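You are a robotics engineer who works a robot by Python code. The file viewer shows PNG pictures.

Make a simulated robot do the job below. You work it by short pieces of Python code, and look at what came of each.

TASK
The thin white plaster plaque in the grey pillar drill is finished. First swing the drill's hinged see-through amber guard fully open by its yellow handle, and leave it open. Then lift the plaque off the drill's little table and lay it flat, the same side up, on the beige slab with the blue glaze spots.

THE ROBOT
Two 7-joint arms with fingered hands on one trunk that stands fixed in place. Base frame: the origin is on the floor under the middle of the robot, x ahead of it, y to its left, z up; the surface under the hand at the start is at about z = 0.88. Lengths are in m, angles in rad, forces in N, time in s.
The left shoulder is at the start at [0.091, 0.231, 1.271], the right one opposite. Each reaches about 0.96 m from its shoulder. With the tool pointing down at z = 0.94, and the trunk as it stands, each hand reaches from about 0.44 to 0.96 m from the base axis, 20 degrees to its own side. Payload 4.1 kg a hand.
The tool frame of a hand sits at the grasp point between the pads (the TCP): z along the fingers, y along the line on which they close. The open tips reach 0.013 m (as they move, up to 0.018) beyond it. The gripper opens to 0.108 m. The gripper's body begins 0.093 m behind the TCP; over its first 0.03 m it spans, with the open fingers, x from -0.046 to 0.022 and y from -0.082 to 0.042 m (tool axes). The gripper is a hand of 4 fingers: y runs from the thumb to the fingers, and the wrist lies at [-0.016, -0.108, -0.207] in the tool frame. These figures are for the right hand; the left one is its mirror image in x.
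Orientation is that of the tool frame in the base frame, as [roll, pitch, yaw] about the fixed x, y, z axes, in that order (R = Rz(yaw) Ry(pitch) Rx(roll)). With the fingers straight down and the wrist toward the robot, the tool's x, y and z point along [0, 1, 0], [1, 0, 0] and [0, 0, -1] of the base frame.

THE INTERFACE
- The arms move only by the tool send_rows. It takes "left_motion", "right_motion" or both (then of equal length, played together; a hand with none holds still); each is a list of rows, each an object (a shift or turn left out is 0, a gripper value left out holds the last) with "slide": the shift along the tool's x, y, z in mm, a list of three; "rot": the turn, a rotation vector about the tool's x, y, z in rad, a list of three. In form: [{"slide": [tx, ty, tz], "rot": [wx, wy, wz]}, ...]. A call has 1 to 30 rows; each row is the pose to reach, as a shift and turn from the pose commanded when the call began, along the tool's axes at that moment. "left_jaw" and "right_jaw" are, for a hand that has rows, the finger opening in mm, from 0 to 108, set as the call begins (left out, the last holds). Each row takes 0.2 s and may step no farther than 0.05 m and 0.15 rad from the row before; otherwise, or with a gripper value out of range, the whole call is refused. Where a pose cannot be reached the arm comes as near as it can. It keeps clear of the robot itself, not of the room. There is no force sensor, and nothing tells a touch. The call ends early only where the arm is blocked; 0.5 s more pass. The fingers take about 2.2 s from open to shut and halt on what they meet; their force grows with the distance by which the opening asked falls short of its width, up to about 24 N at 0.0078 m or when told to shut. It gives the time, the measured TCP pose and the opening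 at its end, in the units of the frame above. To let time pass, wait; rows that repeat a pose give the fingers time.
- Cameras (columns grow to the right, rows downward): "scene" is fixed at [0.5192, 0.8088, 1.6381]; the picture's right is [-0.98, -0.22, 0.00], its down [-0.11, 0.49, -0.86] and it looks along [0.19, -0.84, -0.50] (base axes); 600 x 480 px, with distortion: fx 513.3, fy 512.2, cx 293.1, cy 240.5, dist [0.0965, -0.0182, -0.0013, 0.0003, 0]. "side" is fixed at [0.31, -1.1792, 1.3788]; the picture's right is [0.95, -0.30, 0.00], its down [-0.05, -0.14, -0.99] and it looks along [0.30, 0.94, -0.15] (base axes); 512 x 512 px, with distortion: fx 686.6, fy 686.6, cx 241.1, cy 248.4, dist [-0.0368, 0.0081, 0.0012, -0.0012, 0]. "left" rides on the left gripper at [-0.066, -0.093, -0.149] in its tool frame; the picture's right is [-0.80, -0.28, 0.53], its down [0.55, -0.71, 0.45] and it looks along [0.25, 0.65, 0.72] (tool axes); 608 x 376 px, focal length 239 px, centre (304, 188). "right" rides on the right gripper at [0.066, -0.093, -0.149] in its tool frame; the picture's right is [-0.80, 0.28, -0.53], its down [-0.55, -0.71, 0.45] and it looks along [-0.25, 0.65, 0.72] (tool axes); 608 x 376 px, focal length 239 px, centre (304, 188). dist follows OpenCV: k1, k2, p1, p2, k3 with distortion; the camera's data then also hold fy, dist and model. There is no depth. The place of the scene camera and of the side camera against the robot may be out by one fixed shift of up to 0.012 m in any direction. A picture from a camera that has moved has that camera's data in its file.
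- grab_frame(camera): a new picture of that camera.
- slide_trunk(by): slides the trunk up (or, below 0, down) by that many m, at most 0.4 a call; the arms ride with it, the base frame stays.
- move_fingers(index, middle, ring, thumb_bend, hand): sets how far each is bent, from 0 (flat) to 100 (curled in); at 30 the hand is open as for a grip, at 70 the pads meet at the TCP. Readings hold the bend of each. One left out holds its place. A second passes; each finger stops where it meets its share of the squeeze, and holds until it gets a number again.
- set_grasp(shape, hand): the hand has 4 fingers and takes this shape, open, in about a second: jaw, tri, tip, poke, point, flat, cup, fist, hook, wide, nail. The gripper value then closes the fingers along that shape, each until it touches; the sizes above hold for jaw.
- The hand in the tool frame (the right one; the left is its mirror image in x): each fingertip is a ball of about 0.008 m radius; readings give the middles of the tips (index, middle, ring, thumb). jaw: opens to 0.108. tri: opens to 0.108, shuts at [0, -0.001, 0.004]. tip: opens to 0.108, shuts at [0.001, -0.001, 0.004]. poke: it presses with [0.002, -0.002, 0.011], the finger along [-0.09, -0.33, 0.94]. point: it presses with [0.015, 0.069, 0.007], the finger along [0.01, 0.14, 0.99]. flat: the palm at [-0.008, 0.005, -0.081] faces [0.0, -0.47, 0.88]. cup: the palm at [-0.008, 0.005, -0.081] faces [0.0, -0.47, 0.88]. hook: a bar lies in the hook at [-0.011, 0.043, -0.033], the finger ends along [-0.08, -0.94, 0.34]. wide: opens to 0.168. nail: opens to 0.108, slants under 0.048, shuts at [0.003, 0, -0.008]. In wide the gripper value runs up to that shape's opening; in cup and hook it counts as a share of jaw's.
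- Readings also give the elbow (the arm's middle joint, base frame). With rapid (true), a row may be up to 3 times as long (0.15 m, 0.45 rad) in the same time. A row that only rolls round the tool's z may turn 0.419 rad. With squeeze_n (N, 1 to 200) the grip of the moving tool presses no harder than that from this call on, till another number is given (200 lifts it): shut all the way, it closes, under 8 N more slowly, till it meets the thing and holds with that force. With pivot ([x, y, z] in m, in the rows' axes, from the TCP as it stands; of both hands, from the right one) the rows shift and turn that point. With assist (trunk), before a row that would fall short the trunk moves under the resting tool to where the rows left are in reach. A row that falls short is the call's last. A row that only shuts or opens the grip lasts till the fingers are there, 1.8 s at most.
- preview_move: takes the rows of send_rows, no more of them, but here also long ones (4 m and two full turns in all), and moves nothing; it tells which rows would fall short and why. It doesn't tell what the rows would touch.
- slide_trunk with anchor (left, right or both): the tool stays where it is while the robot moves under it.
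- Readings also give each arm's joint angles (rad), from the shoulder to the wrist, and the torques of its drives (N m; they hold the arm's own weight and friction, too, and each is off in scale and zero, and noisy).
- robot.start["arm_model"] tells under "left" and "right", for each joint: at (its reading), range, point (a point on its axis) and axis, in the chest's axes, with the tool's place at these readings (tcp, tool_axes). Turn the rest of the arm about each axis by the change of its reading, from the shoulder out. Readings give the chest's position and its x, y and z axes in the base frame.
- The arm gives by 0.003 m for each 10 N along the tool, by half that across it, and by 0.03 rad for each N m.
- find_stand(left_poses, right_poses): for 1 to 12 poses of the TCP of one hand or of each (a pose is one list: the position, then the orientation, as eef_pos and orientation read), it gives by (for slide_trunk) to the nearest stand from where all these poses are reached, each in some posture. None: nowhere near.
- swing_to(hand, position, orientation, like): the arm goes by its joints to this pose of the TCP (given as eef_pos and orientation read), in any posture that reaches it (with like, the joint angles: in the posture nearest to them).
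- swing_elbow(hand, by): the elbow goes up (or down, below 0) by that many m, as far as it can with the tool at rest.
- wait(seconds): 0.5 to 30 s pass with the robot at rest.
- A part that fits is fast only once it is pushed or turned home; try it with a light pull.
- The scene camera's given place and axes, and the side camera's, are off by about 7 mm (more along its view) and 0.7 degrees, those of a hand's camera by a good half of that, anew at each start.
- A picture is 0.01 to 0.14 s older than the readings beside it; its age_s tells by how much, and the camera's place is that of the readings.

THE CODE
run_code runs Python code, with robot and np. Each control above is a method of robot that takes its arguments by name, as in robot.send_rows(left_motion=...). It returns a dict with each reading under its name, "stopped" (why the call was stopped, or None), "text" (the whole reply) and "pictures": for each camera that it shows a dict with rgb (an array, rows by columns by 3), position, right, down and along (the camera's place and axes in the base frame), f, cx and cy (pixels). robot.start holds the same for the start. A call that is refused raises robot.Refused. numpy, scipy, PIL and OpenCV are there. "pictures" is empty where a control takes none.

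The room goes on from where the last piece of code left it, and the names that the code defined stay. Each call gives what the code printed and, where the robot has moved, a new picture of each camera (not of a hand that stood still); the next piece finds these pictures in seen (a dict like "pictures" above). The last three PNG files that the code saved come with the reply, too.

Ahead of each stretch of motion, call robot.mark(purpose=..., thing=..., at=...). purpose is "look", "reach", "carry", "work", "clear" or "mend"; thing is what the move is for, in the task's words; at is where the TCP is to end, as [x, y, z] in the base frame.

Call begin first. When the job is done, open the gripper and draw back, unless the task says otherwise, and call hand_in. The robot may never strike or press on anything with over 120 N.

Request:
begin()

```text
The code runs in /workdir/runs/start0.
clock: 0.0
left_eef_pos: [0.593, 0.1424, 1.3996]
left_orientation: [-3.14, -0.001, 1.57]
left_finger_gap: 0.1076
left_shape: jaw
left_bend: [30.0, 30.0, 30.0, 30.0]
left_fingertips: [[-0.009, 0.0611, 0.0043], [0.0106, 0.0607, 0.0041], [0.0277, 0.0618, 0.0002], [0.0069, -0.061, 0.001]]
left_joint angles: [1.911, 1.094, -1.026, 1.923, 1.571, -1.724, 1.258]
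left_joint torques: [21.1, 4.61, 9.46, -2.46, -1.41, 0.13, -0.1]
left_elbow: [0.3539, 0.4403, 1.4528]
right_eef_pos: [0.5591, -0.3098, 1.3381]
right_orientation: [-3.141, 0.001, 1.571]
right_finger_gap: 0.1078
right_shape: jaw
right_bend: [30.0, 30.0, 30.0, 30.0]
right_fingertips: [[0.0093, 0.0614, 0.0041], [-0.0098, 0.0619, 0.0042], [-0.0279, 0.0618, -0.0004], [-0.0074, -0.0604, 0.0025]]
right_joint angles: [1.36, 1.377, -0.518, 2.129, 1.525, -1.782, 1.035]
right_joint torques: [18.32, 5.98, 8.24, -4.22, -1.2, 0.3, 0.03]
right_elbow: [0.2906, -0.5557, 1.3426]
trunk travel left (down, up): [-0.75, 0.19]
chest position: [0.0049, -0.001, 1.2439]
chest axes: [[1.0, -0.0004, -0.0038], [0.0004, 1.0, 0.0007], [0.0038, -0.0007, 1.0]]
at 0 s; pictures: scene, right, left, side
```

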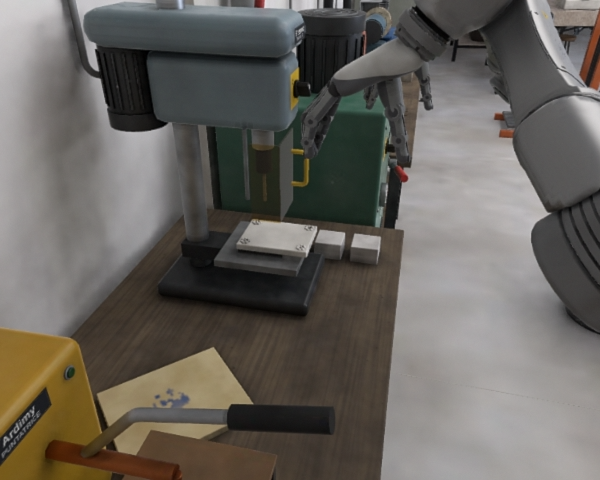

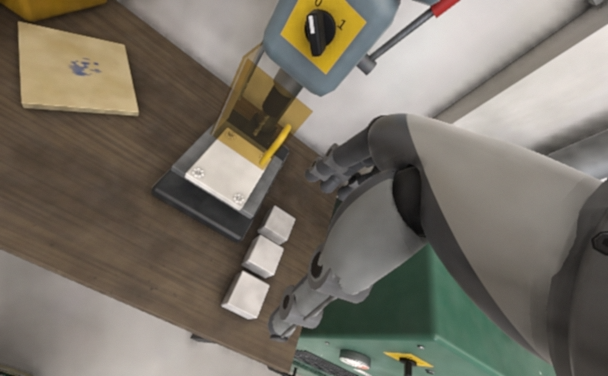

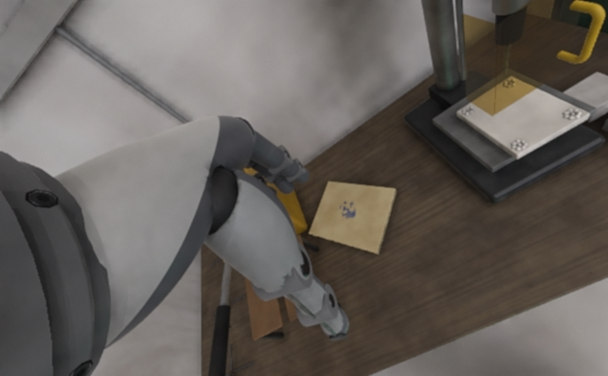

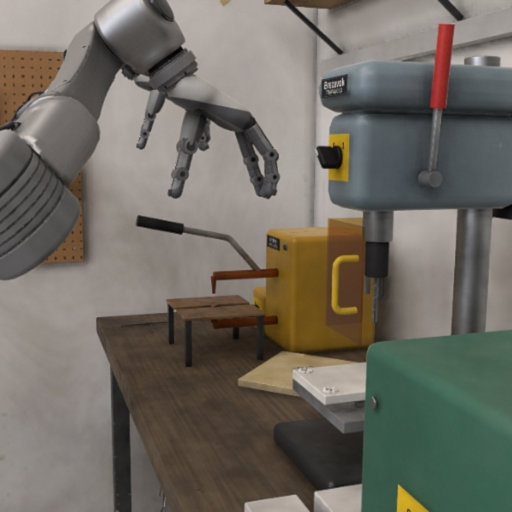

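```python
import numpy as np, cv2
from PIL import Image
S=robot.start
print(S.keys())
for k,v in S['pictures'].items():
    print(k,{a:(np.round(b,4).tolist() if a!='rgb' and not isinstance(b,str) else None) for a,b in v.items()})
print(S['arm_model'])
def crop(p,box,sc,name):
    im=Image.fromarray(p['rgb']).crop(box)
    im=im.resize((im.width*sc,im.height*sc),Image.BICUBIC); im.save(name)
P0=S['pictures']
crop(P0['scene'],(150,100,400,330),5,'a.png')
crop(P0['right'],(140,0,400,330),4,'b.png')
crop(P0['left'],(400,0,608,210),5,'c.png')
```

```text
dict_keys(['stopped', 'text', 'clock', 'left_eef_pos', 'left_orientation', 'left_finger_gap', 'left_shape', 'left_bend', 'left_fingertips', 'left_joint angles', 'left_joint torques', 'left_elbow', 'right_eef_pos', 'right_orientation', 'right_finger_gap', 'right_shape', 'right_bend', 'right_fingertips', 'right_joint angles', 'right_joint torques', 'right_elbow', 'trunk travel left (down, up)', 'chest position', 'chest axes', 'pictures', 'arm_model'])
scene {'position': [0.5192, 0.8088, 1.6381], 'right': [-0.9762, -0.2169, 0.0], 'down': [-0.1094, 0.4922, -0.8636], 'along': [0.1873, -0.843, -0.5042], 'f': 513.3, 'cx': 293.1, 'cy': 240.5, 'fy': 512.2, 'dist': [0.0965, -0.0182, -0.0013, 0.0003, 0.0], 'model': None, 'age_s': 0.036, 'rgb': None}
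right {'position': [0.4644, -0.2448, 1.4871], 'right': [0.2824, -0.7984, 0.5318], 'down': [-0.7058, -0.5484, -0.4487], 'along': [0.6497, -0.2486, -0.7183], 'f': 238.7, 'cx': 304.0, 'cy': 188.0, 'age_s': 0.053, 'rgb': None}
left {'position': [0.5001, 0.0776, 1.5498], 'right': [-0.2849, -0.7973, -0.5321], 'down': [-0.7059, 0.55, -0.4462], 'along': [0.6485, 0.2485, -0.7195], 'f': 238.7, 'cx': 304.0, 'cy': 188.0, 'age_s': 0.049, 'rgb': None}
side {'position': [0.31, -1.1792, 1.3788], 'right': [0.9525, -0.3045, 0.0], 'down': [-0.0451, -0.141, -0.989], 'along': [0.3012, 0.942, -0.148], 'f': 686.6, 'cx': 241.1, 'cy': 248.4, 'fy': 686.6, 'dist': [-0.0368, 0.0081, 0.0012, -0.0012, 0.0], 'model': None, 'age_s': 0.053, 'rgb': None}
{'left': {'at': [1.91114, 1.09467, -1.02573, 1.923, 1.57132, -1.72369, 1.25856], 'range': [[-1.15192, 2.96706], [-0.40143, 2.56563], [-2.56563, 2.56563], [0.03491, 2.51327], [-2.86234, 2.86234], [-2.00713, 2.00713], [-3.00197, 3.00197]], 'point': [[0.0652, 0.1665, 0.0004], [0.0856, 0.2315, 0.0282], [0.1613, 0.3019, 0.0783], [0.3504, 0.4417, 0.2106], [0.39, 0.3521, 0.2612], [0.4727, 0.1611, 0.3675], [0.506, 0.161, 0.3238]], 'axis': [[0.0011, -0.9555, -0.2949], [-0.3372, -0.278, 0.8995], [-0.6587, -0.613, -0.4364], [0.6371, -0.1458, -0.7569], [-0.1486, 0.9403, -0.3062], [-0.7567, -0.3075, -0.577], [-0.6066, 0.0011, 0.795]], 'slides': [False, False, False, False, False, False, False], 'tcp': [0.5821, 0.1446, 0.1612], 'tool_axes': [[0.0004, 1.0, -0.0011], [1.0, -0.0004, 0.0061], [0.0061, -0.0011, -1.0]]}, 'right': {'at': [1.35979, 1.37759, -0.51871, 2.1286, 1.52594, -1.78128, 1.03568], 'range': [[-1.15192, 2.96706], [-0.40143, 2.56563], [-2.56563, 2.56563], [0.03491, 2.51327], [-2.86234, 2.86234], [-2.00713, 2.00713], [-3.00197, 3.00197]], 'point': [[0.0652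, -0.1648, 0.0007], [0.0864, -0.2333, 0.0172], [0.1395, -0.3333, 0.0365], [0.2826, -0.5525, 0.1022], [0.3336, -0.4794, 0.1671], [0.4387, -0.3238, 0.3063], [0.472, -0.3238, 0.2626]], 'axis': [[-0.0011, -0.9551, 0.2962], [-0.2058, -0.2896, -0.9348], [0.4624, -0.8706, 0.1679], [-0.647, -0.2018, 0.7353], [0.2696, 0.8415, 0.4682], [0.6834, -0.5097, 0.5226], [0.607, -0.0008, -0.7947]], 'slides': [False, False, False, False, False, False, False], 'tcp': [0.5482, -0.3078, 0.1], 'tool_axes': [[0.0003, 1.0, -0.0007], [1.0, -0.0003, 0.0066], [0.0066, -0.0007, -1.0]]}}
at 0 s; pictures: a.png, b.png, c.png
```

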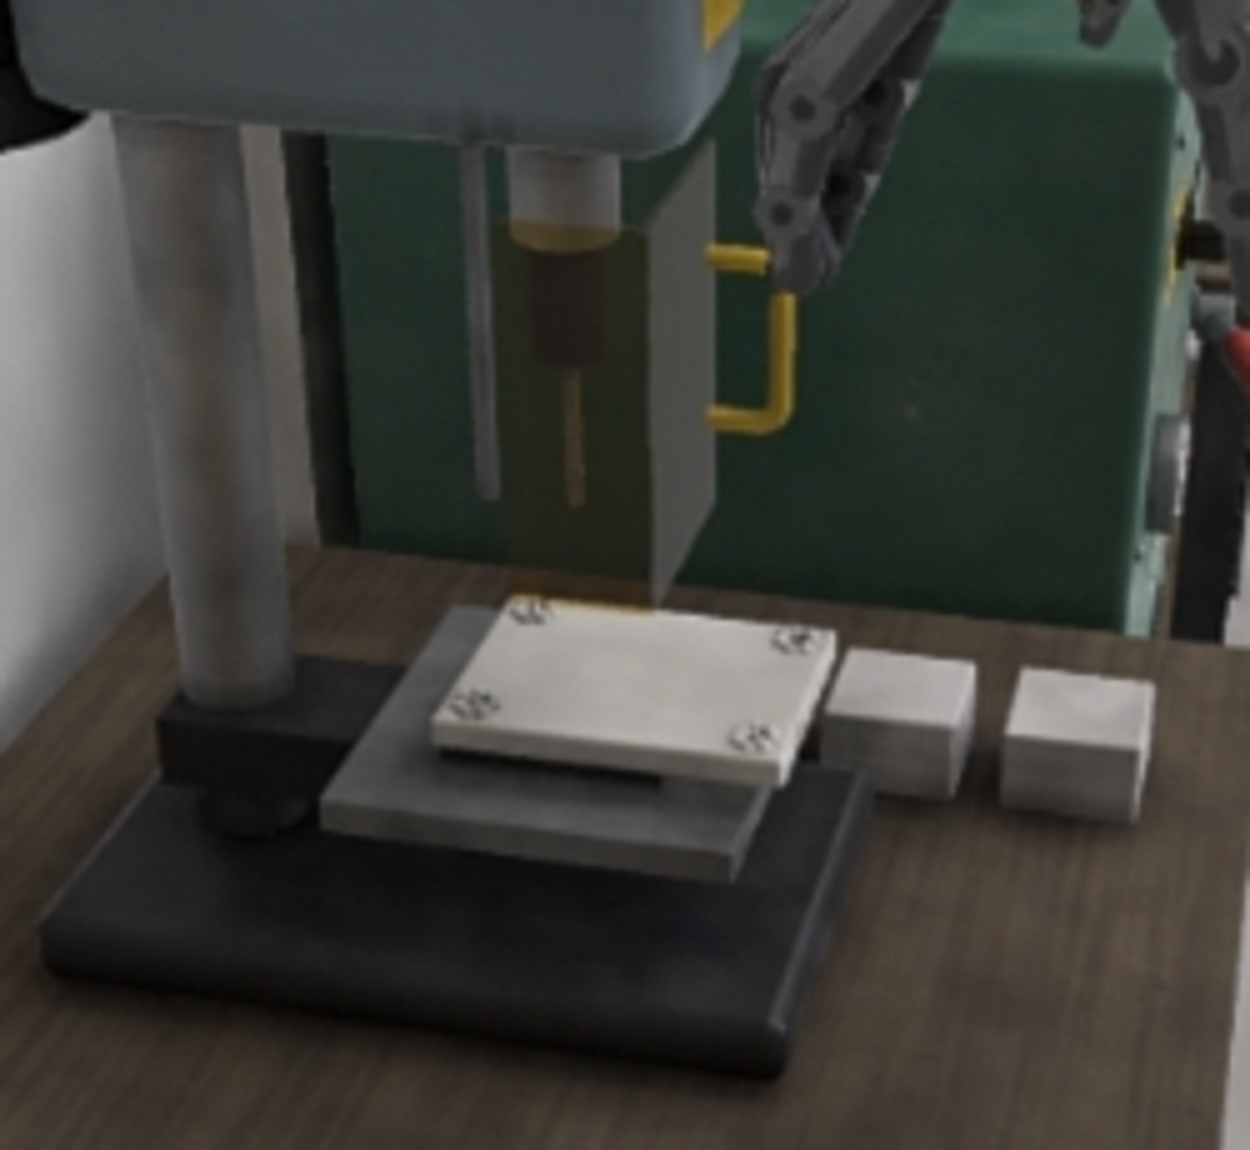

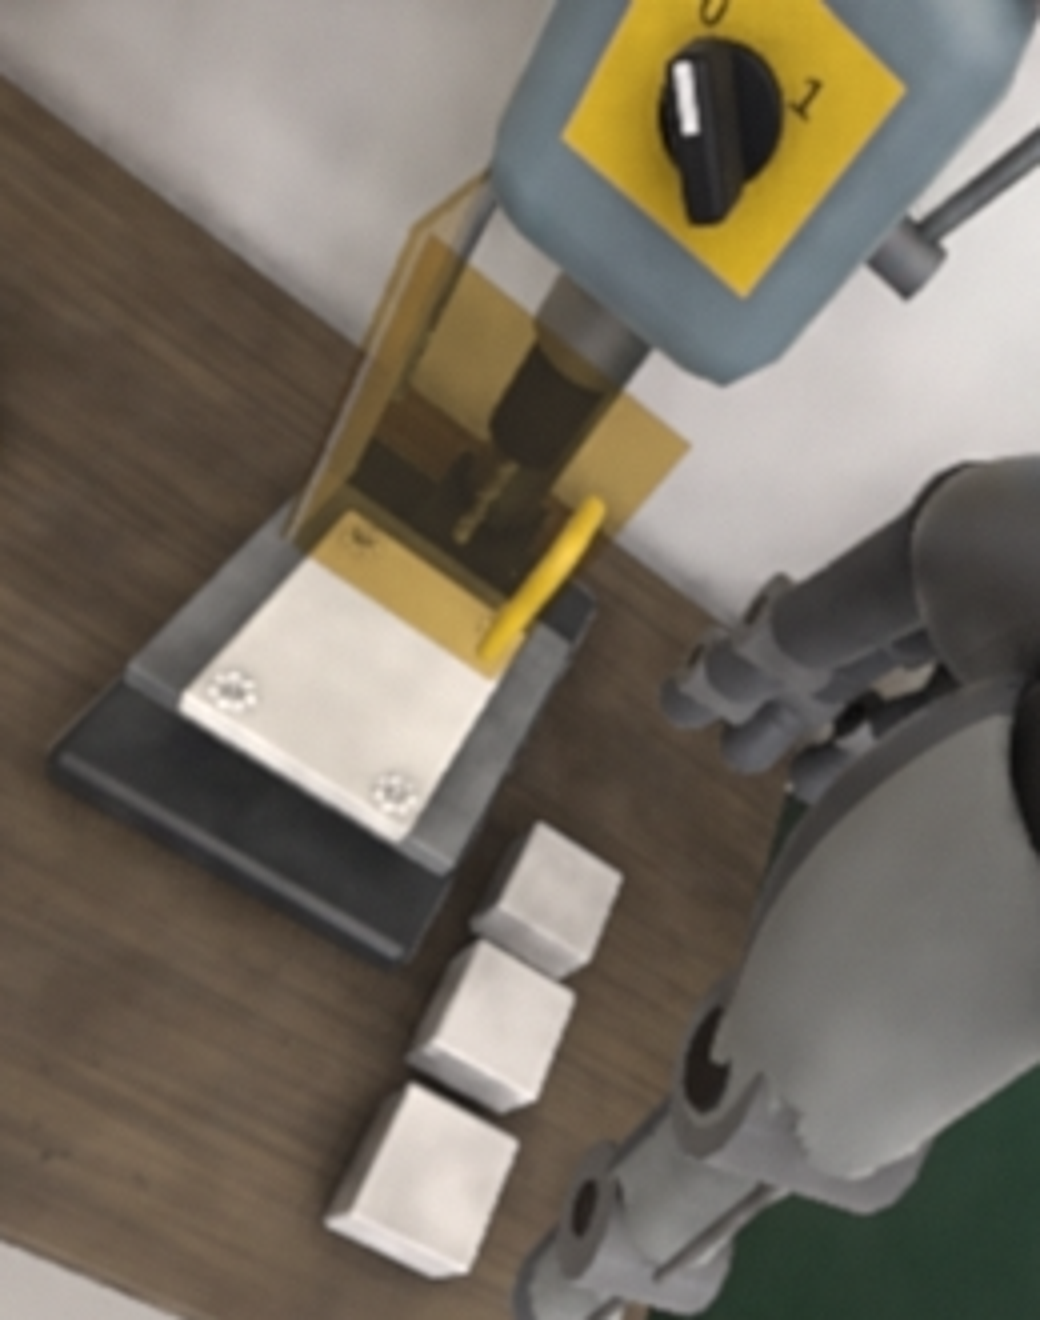

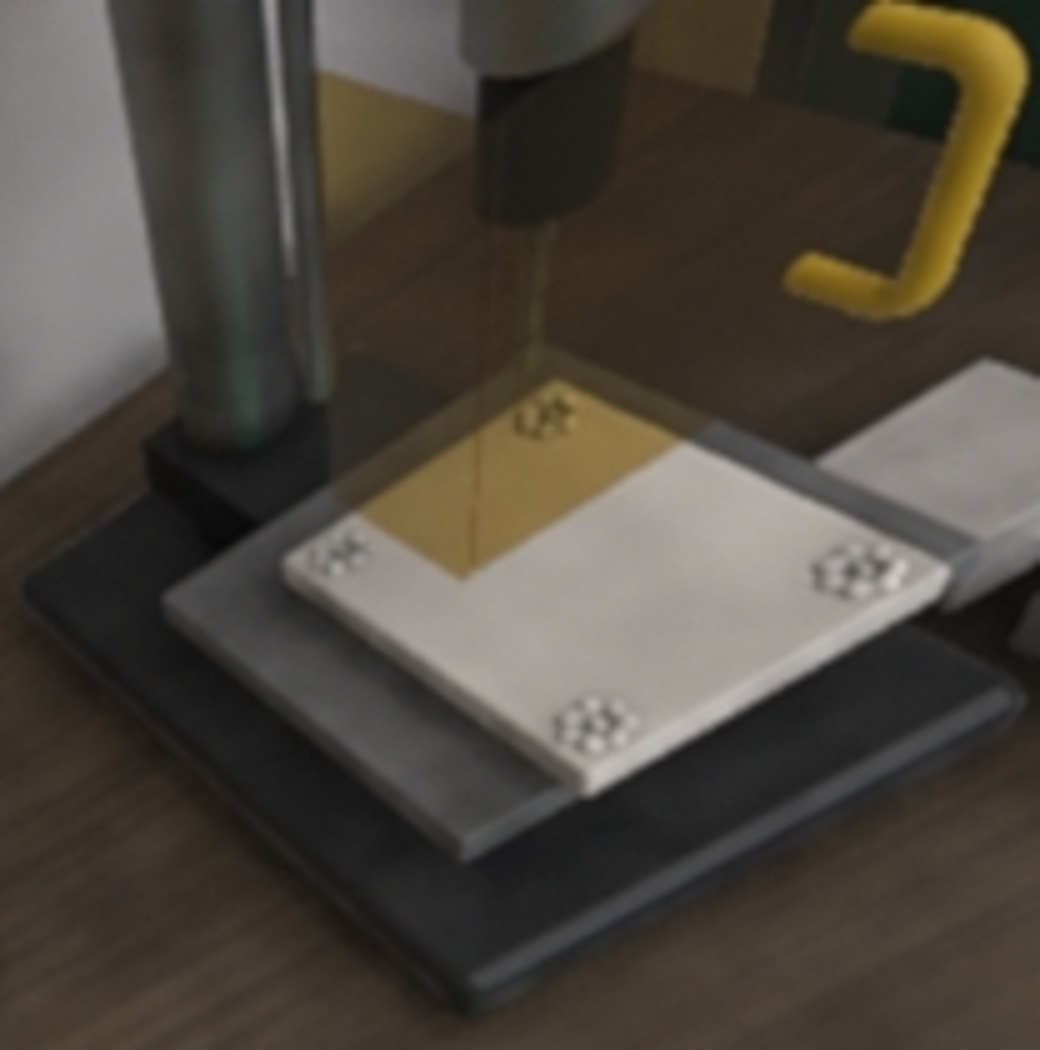

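```python
crop(P0['side'],(230,170,450,480),4,'a.png')
crop(P0['scene'],(0,310,350,480),4,'b.png')
crop(P0['left'],(190,140,420,376),5,'c.png')
```

```text
at 0 s; pictures: a.png, b.png, c.png
```

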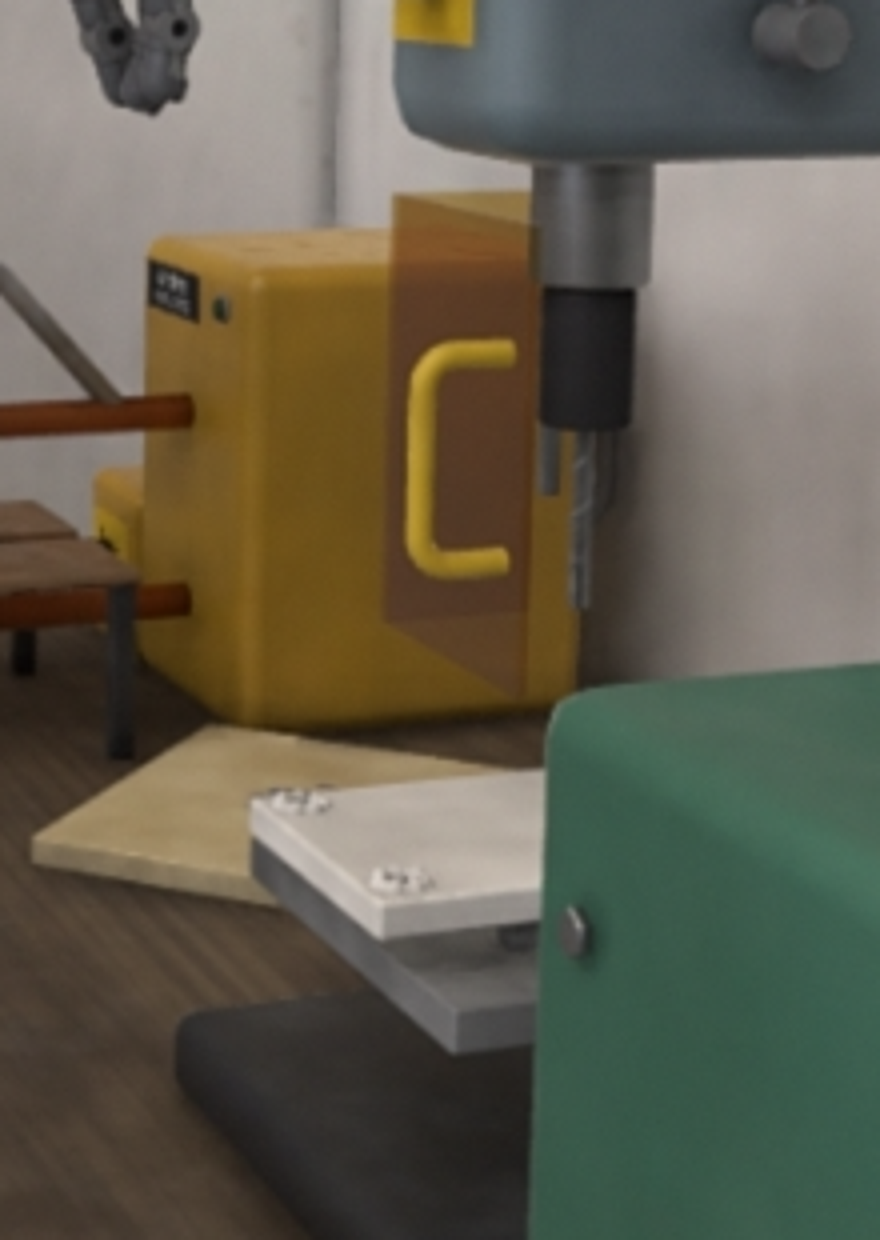

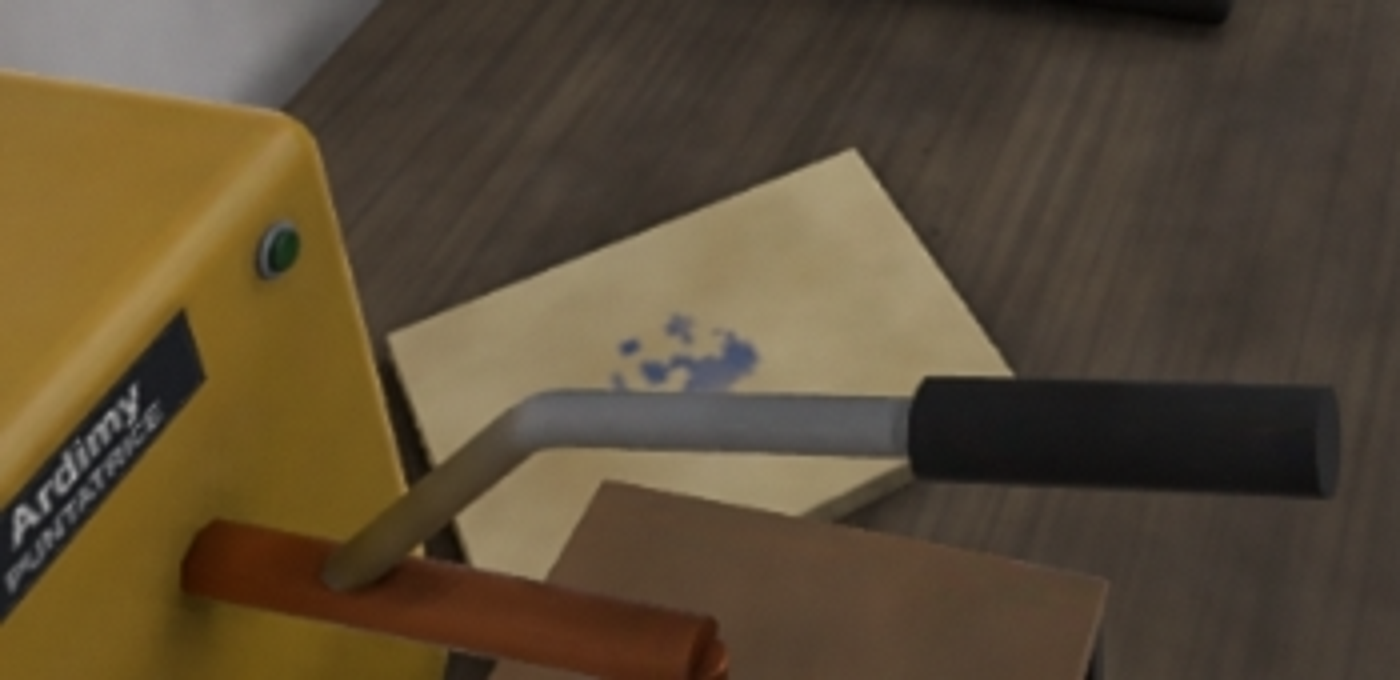

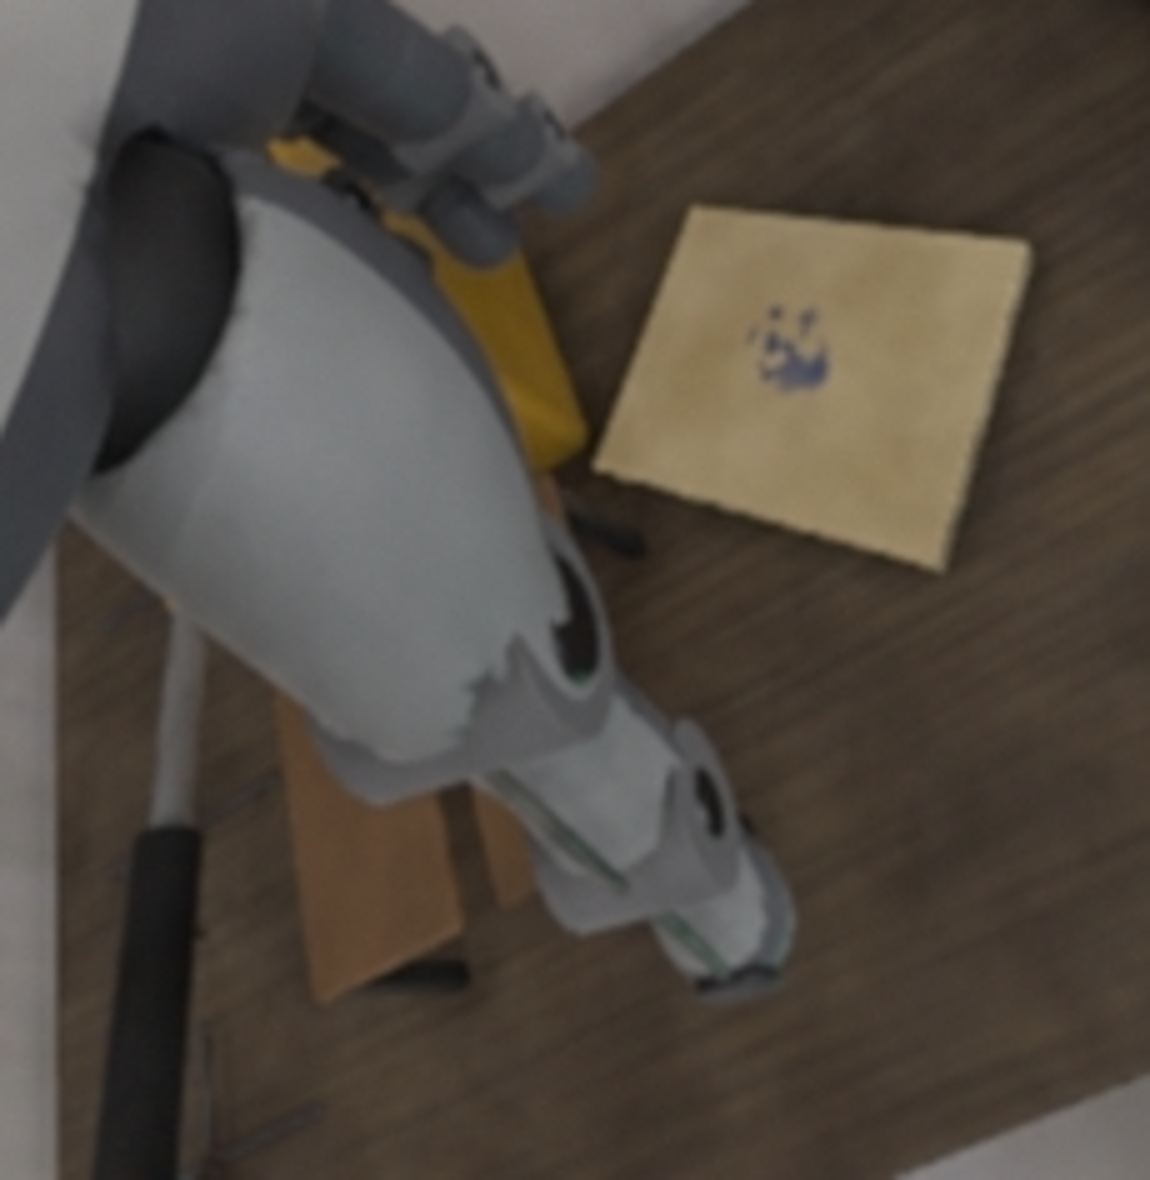

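```python
from scipy.spatial.transform import Rotation as Rot
from scipy.optimize import least_squares
def camR(p): return np.array([p['right'],p['down'],p['along']],float)
def proj(p,X):
    X=np.atleast_2d(X).astype(float)
    c=(X-np.array(p['position']))@camR(p).T
    x=c[:,0]/c[:,2]; y=c[:,1]/c[:,2]
    d=p.get('dist')
    if d is not None:
        k1,k2,p1,p2,k3=d; r2=x*x+y*y; g=1+k1*r2+k2*r2**2+k3*r2**3
        x,y=x*g+2*p1*x*y+p2*(r2+2*x*x), y*g+p1*(r2+2*y*y)+2*p2*x*y
    return np.c_[p['f']*x+p['cx'],p.get('fy',p['f'])*y+p['cy']]
def ray(p,uv):
    K=np.array([[p['f'],0,p['cx']],[0,p.get('fy',p['f']),p['cy']],[0,0,1.]])
    d=np.array(p.get('dist') if p.get('dist') is not None else [0,0,0,0,0],float)
    n=cv2.undistortPoints(np.array([[uv]],float),K,d)[0,0]
    v=camR(p).T@np.array([n[0],n[1],1]); return np.array(p['position'],float),v/np.linalg.norm(v)
def onz(p,uv,z):
    o,v=ray(p,uv); return o+v*(z-o[2])/v[2]
def tri(obs):
    A=np.zeros((3,3));b=np.zeros(3)
    for p,uv in obs:
        o,v=ray(p,uv);M=np.eye(3)-np.outer(v,v);A+=M;b+=M@o
    X=np.linalg.solve(A,b)
    return X,[np.round(proj(p,X)[0]-uv,1).tolist() for p,uv in obs]
def sc_(x,y): return ('scene',(150+x/5,100+y/5))
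def sc2(x,y): return ('scene',(x/4,310+y/4))
def ri(x,y): return ('right',(140+x/4,y/4))
def le(x,y): return ('left',(400+x/5,y/5))
def le2(x,y): return ('left',(190+x/5,140+y/5))
def si(x,y): return ('side',(230+x/4,170+y/4))
OB={
'plFL':[sc_(780,762),ri(182,697),le(585,775),si(251,797)],
'plFR':[sc_(836,632),ri(400,828),le(950,568),si(384,905)],
'plBL':[sc_(432,718),ri(351,511),le(283,558)],
'plBR':[sc_(514,597),le(560,378)],
'hTop':[sc_(708,257),le(858,35),si(514,351)],
'hBot':[sc_(708,417),le(790,278),si(508,560),ri(484,655)],
'gFLb':[sc_(655,612),le(467,580),si(385,620),ri(290,545)],
'gFLt':[sc_(650,228),ri(413,228),si(392,194)],
'gFRb':[sc_(716,508),ri(493,681),le(688,443),si(525,700)],
'gFRt':[sc_(716,143),ri(692,445),si(537,228)],
'rodb':[sc_(488,497),le(318,400),si(548,495)],
'bit':[sc_(576,505),ri(461,541),si(581,610)],
'tabFL':[sc_(735,855),ri(127,667),le(464,843)],
'tabFR':[ri(447,866),si(457,1012)],
'tabBL':[sc_(322,797),le(163,598)],
'slA':[sc2(855,148),le2(1031,243)],
'slB':[sc2(388,335),le2(692,207)],
'slD':[le2(944,571),si(33,838)],
'slC':[le2(594,466),si(215,725)],
}
X0={}
for k,o in OB.items():
    X,r=tri([(P0[c],uv) for c,uv in o]); X0[k]=X; print(k,np.round(X,4),r)
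crop(P0['right'],(0,0,170,140),6,'a.png')
crop(P0['side'],(120,190,330,410),5,'b.png')
crop(P0['scene'],(60,0,440,200),3,'c.png')
```

```text
plFL [ 0.7204 -0.1679  1.0249] [[-6.1, -0.2], [1.5, 6.1], [1.2, 3.8], [-1.3, -6.0]]
plFR [ 0.7202 -0.2952  1.0242] [[-6.7, -0.0], [1.6, 6.6], [0.6, 4.2], [-2.4, -6.8]]
plBL [ 0.8777 -0.1618  1.0419] [[-3.7, -4.0], [-2.1, 2.5], [0.6, 2.0]]
plBR [ 0.8738 -0.2878  1.0377] [[-2.7, -2.7], [2.0, 3.9]]
hTop [ 0.7772 -0.2802  1.2204] [[-5.3, 0.2], [10.3, 2.3], [-1.3, -3.3]]
hBot [ 0.7752 -0.2741  1.1408] [[-4.9, 1.4], [6.0, 5.3], [-4.2, -3.7], [5.0, -0.7]]
gFLb [ 0.7789 -0.1688  1.096 ] [[-6.5, -0.4], [2.4, 2.5], [-1.1, -6.4], [-0.5, 6.6]]
gFLt [ 0.7752 -0.1671  1.2749] [[-5.6, -0.1], [-1.3, 12.2], [-3.5, -7.8]]
gFRb [ 0.7842 -0.276   1.0888] [[-9.8, 2.3], [-5.2, 3.5], [15.2, -6.2], [-3.4, -5.3]]
gFRt [ 0.7767 -0.2882  1.2736] [[-6.1, -0.9], [-3.0, 11.2], [-3.9, -7.9]]
rodb [ 0.8512 -0.1744  1.1403] [[-4.4, 0.5], [5.9, 2.2], [-0.5, -3.5]]
bit [ 0.8308 -0.2344  1.1117] [[-5.4, -0.1], [-0.6, 7.5], [-2.7, -6.3]]
tabFL [ 0.729  -0.1271  1.0091] [[-4.7, -3.8], [-2.0, 3.2], [0.4, 3.2]]
tabFR [ 0.7456 -0.3228  0.9823] [[-1.3, 1.4], [2.7, -1.6]]
tabBL [ 0.9183 -0.1275  1.01  ] [[-2.6, -2.5], [1.5, 2.8]]
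slA [0.8683 0.0378 0.8991] [[-3.0, -2.1], [1.3, 2.3]]
slB [1.0326 0.2063 0.9039] [[-3.0, -2.5], [0.9, 1.8]]
slD [0.7393 0.1781 0.8801] [[0.2, 0.6], [0.8, -0.3]]
slC [0.916  0.3558 0.8764] [[0.4, 1.2], [1.6, -0.8]]
at 0 s; pictures: a.png, b.png, c.png
```

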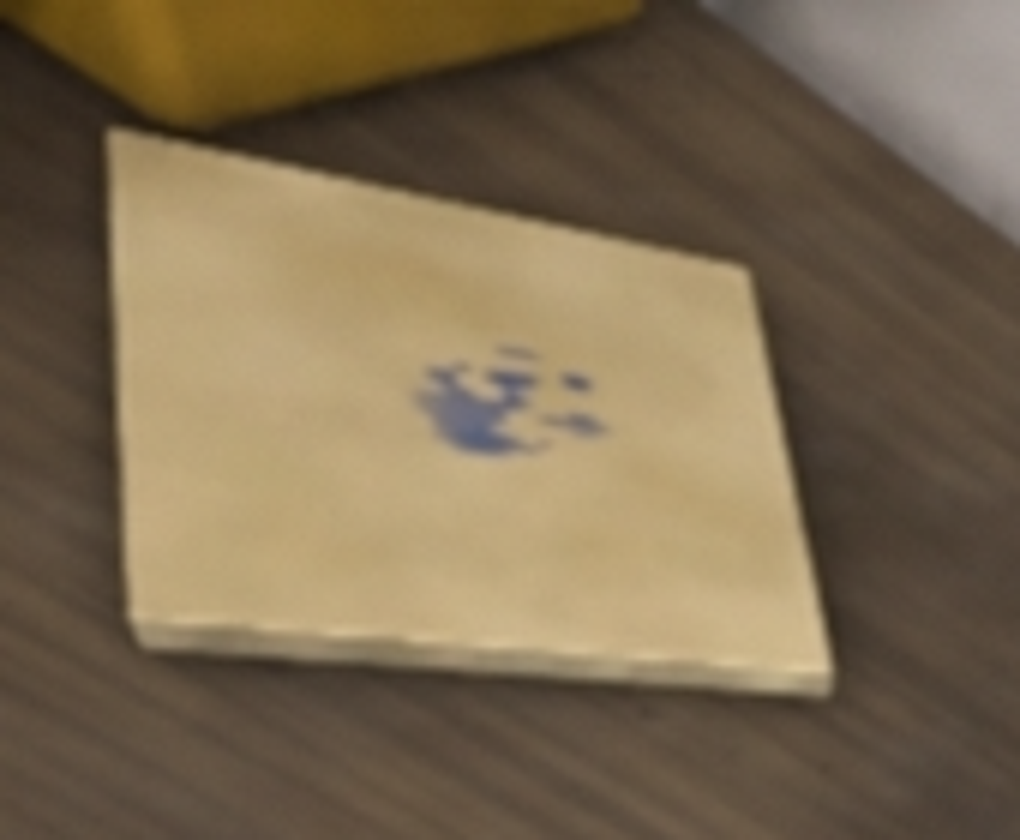

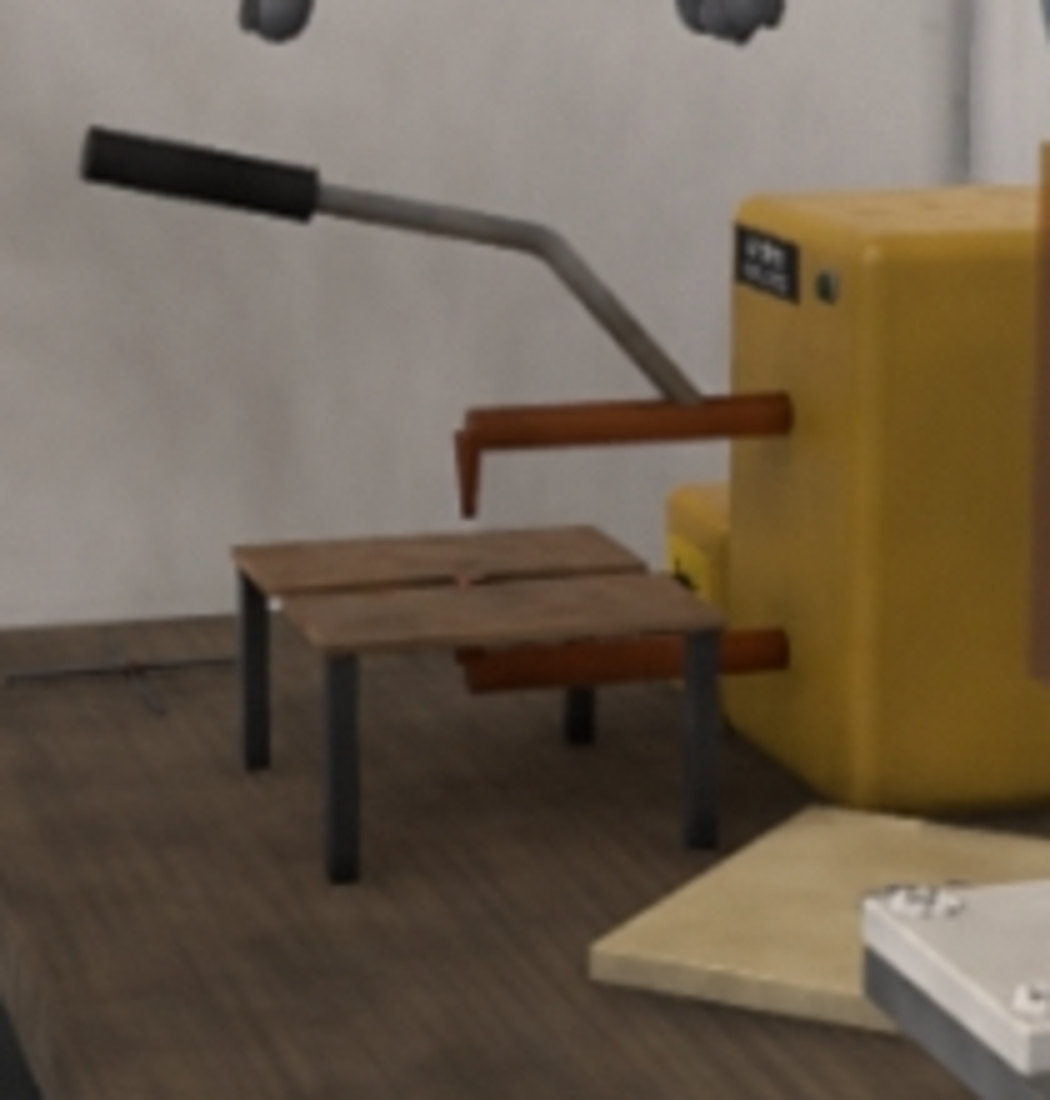

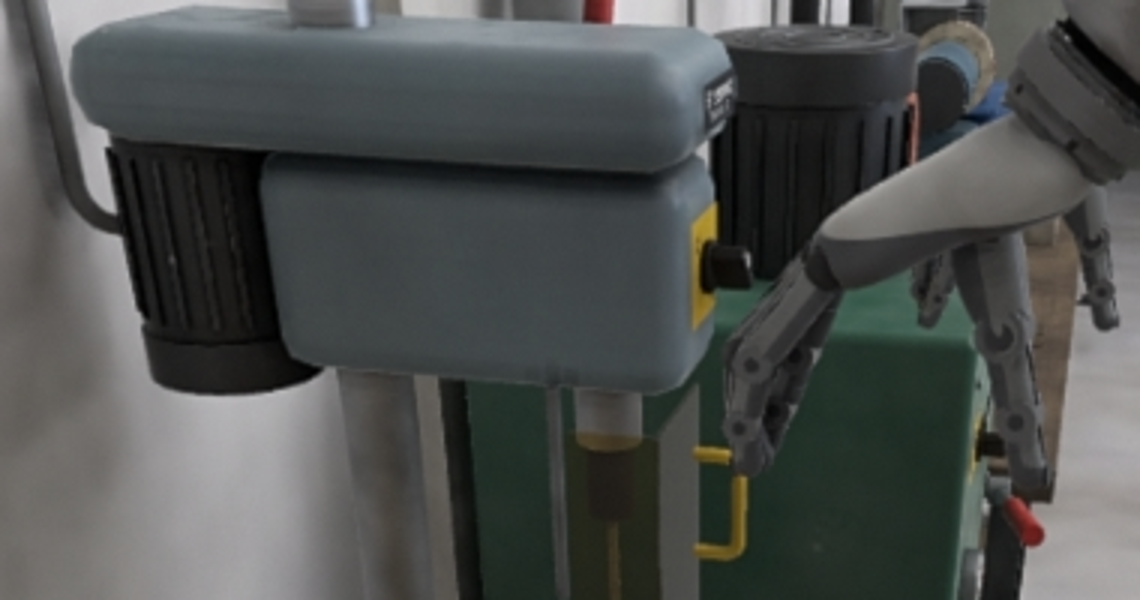

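```python
from PIL import ImageDraw
def pose(r,h):
    return np.array(r[h+'_eef_pos']),Rot.from_euler('xyz',r[h+'_orientation']).as_matrix()
def tips(r,h):
    p,R=pose(r,h); return p+np.array(r[h+'_fingertips'])@R.T
def overlay(p,box,sc,pts=(),rad=None,lines=(),name=None,gain=1.0):
    im=Image.fromarray(np.clip(p['rgb']*float(gain),0,255).astype('uint8')).crop(box); im=im.resize((im.width*sc,im.height*sc),Image.BICUBIC)
    d=ImageDraw.Draw(im)
    for X in pts:
        uv=(proj(p,X)[0]-box[:2])*sc
        r=3 if rad is None else rad*p['f']/((np.array(X)-p['position'])@np.array(p['along']))*sc
        d.ellipse([uv[0]-r,uv[1]-r,uv[0]+r,uv[1]+r],outline=(255,0,0))
    for L in lines:
        uv=(proj(p,np.array(L))-box[:2])*sc
        d.line([tuple(u) for u in uv],fill=(0,255,0))
    if name: im.save(name)
    return im
T=np.r_[tips(S,'left'),tips(S,'right')]
overlay(P0['scene'],(290,70,450,180),8,T,0.008,name='a.png',gain=1.6)
overlay(P0['side'],(120,110,300,210),8,T,0.008,name='b.png',gain=1.4)
a=overlay(P0['right'],(250,130,380,360),5,T[4:],0.008,gain=1.4);b=overlay(P0['left'],(228,130,358,360),5,T[:4],0.008,gain=1.4)
im=Image.new('RGB',(1300,1150));im.paste(a,(0,0));im.paste(b,(650,0));im.save('c.png')
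for c in ['scene','side']: print(c,np.round(proj(P0[c],T),1))
print(proj(P0['right'],T[4:]),proj(P0['left'],T[:4]))
```

```text
scene [[303.8 141.9]
 [301.2 146.6]
 [297.7 148.1]
 [392.5 149.9]
 [359.4 103. ]
 [360.1 100.7]
 [361.2  96.3]
 [418.3 103. ]]
side [[204.2 137.3]
 [201.5 137.3]
 [199.9 135.4]
 [140.5 135.4]
 [261.9 179.2]
 [267.1 180. ]
 [271.8 177.1]
 [176.2 179.9]]
[[311.52636121 176.43448061]
 [327.26019144 187.21334786]
 [344.5479493  195.38013055]
 [283.11681703 321.63679892]] [[297.57116409 178.39950994]
 [281.42869575 189.98234957]
 [265.11326855 197.03995985]
 [326.86409483 324.7680763 ]]
at 0 s; pictures: a.png, b.png, c.png
```

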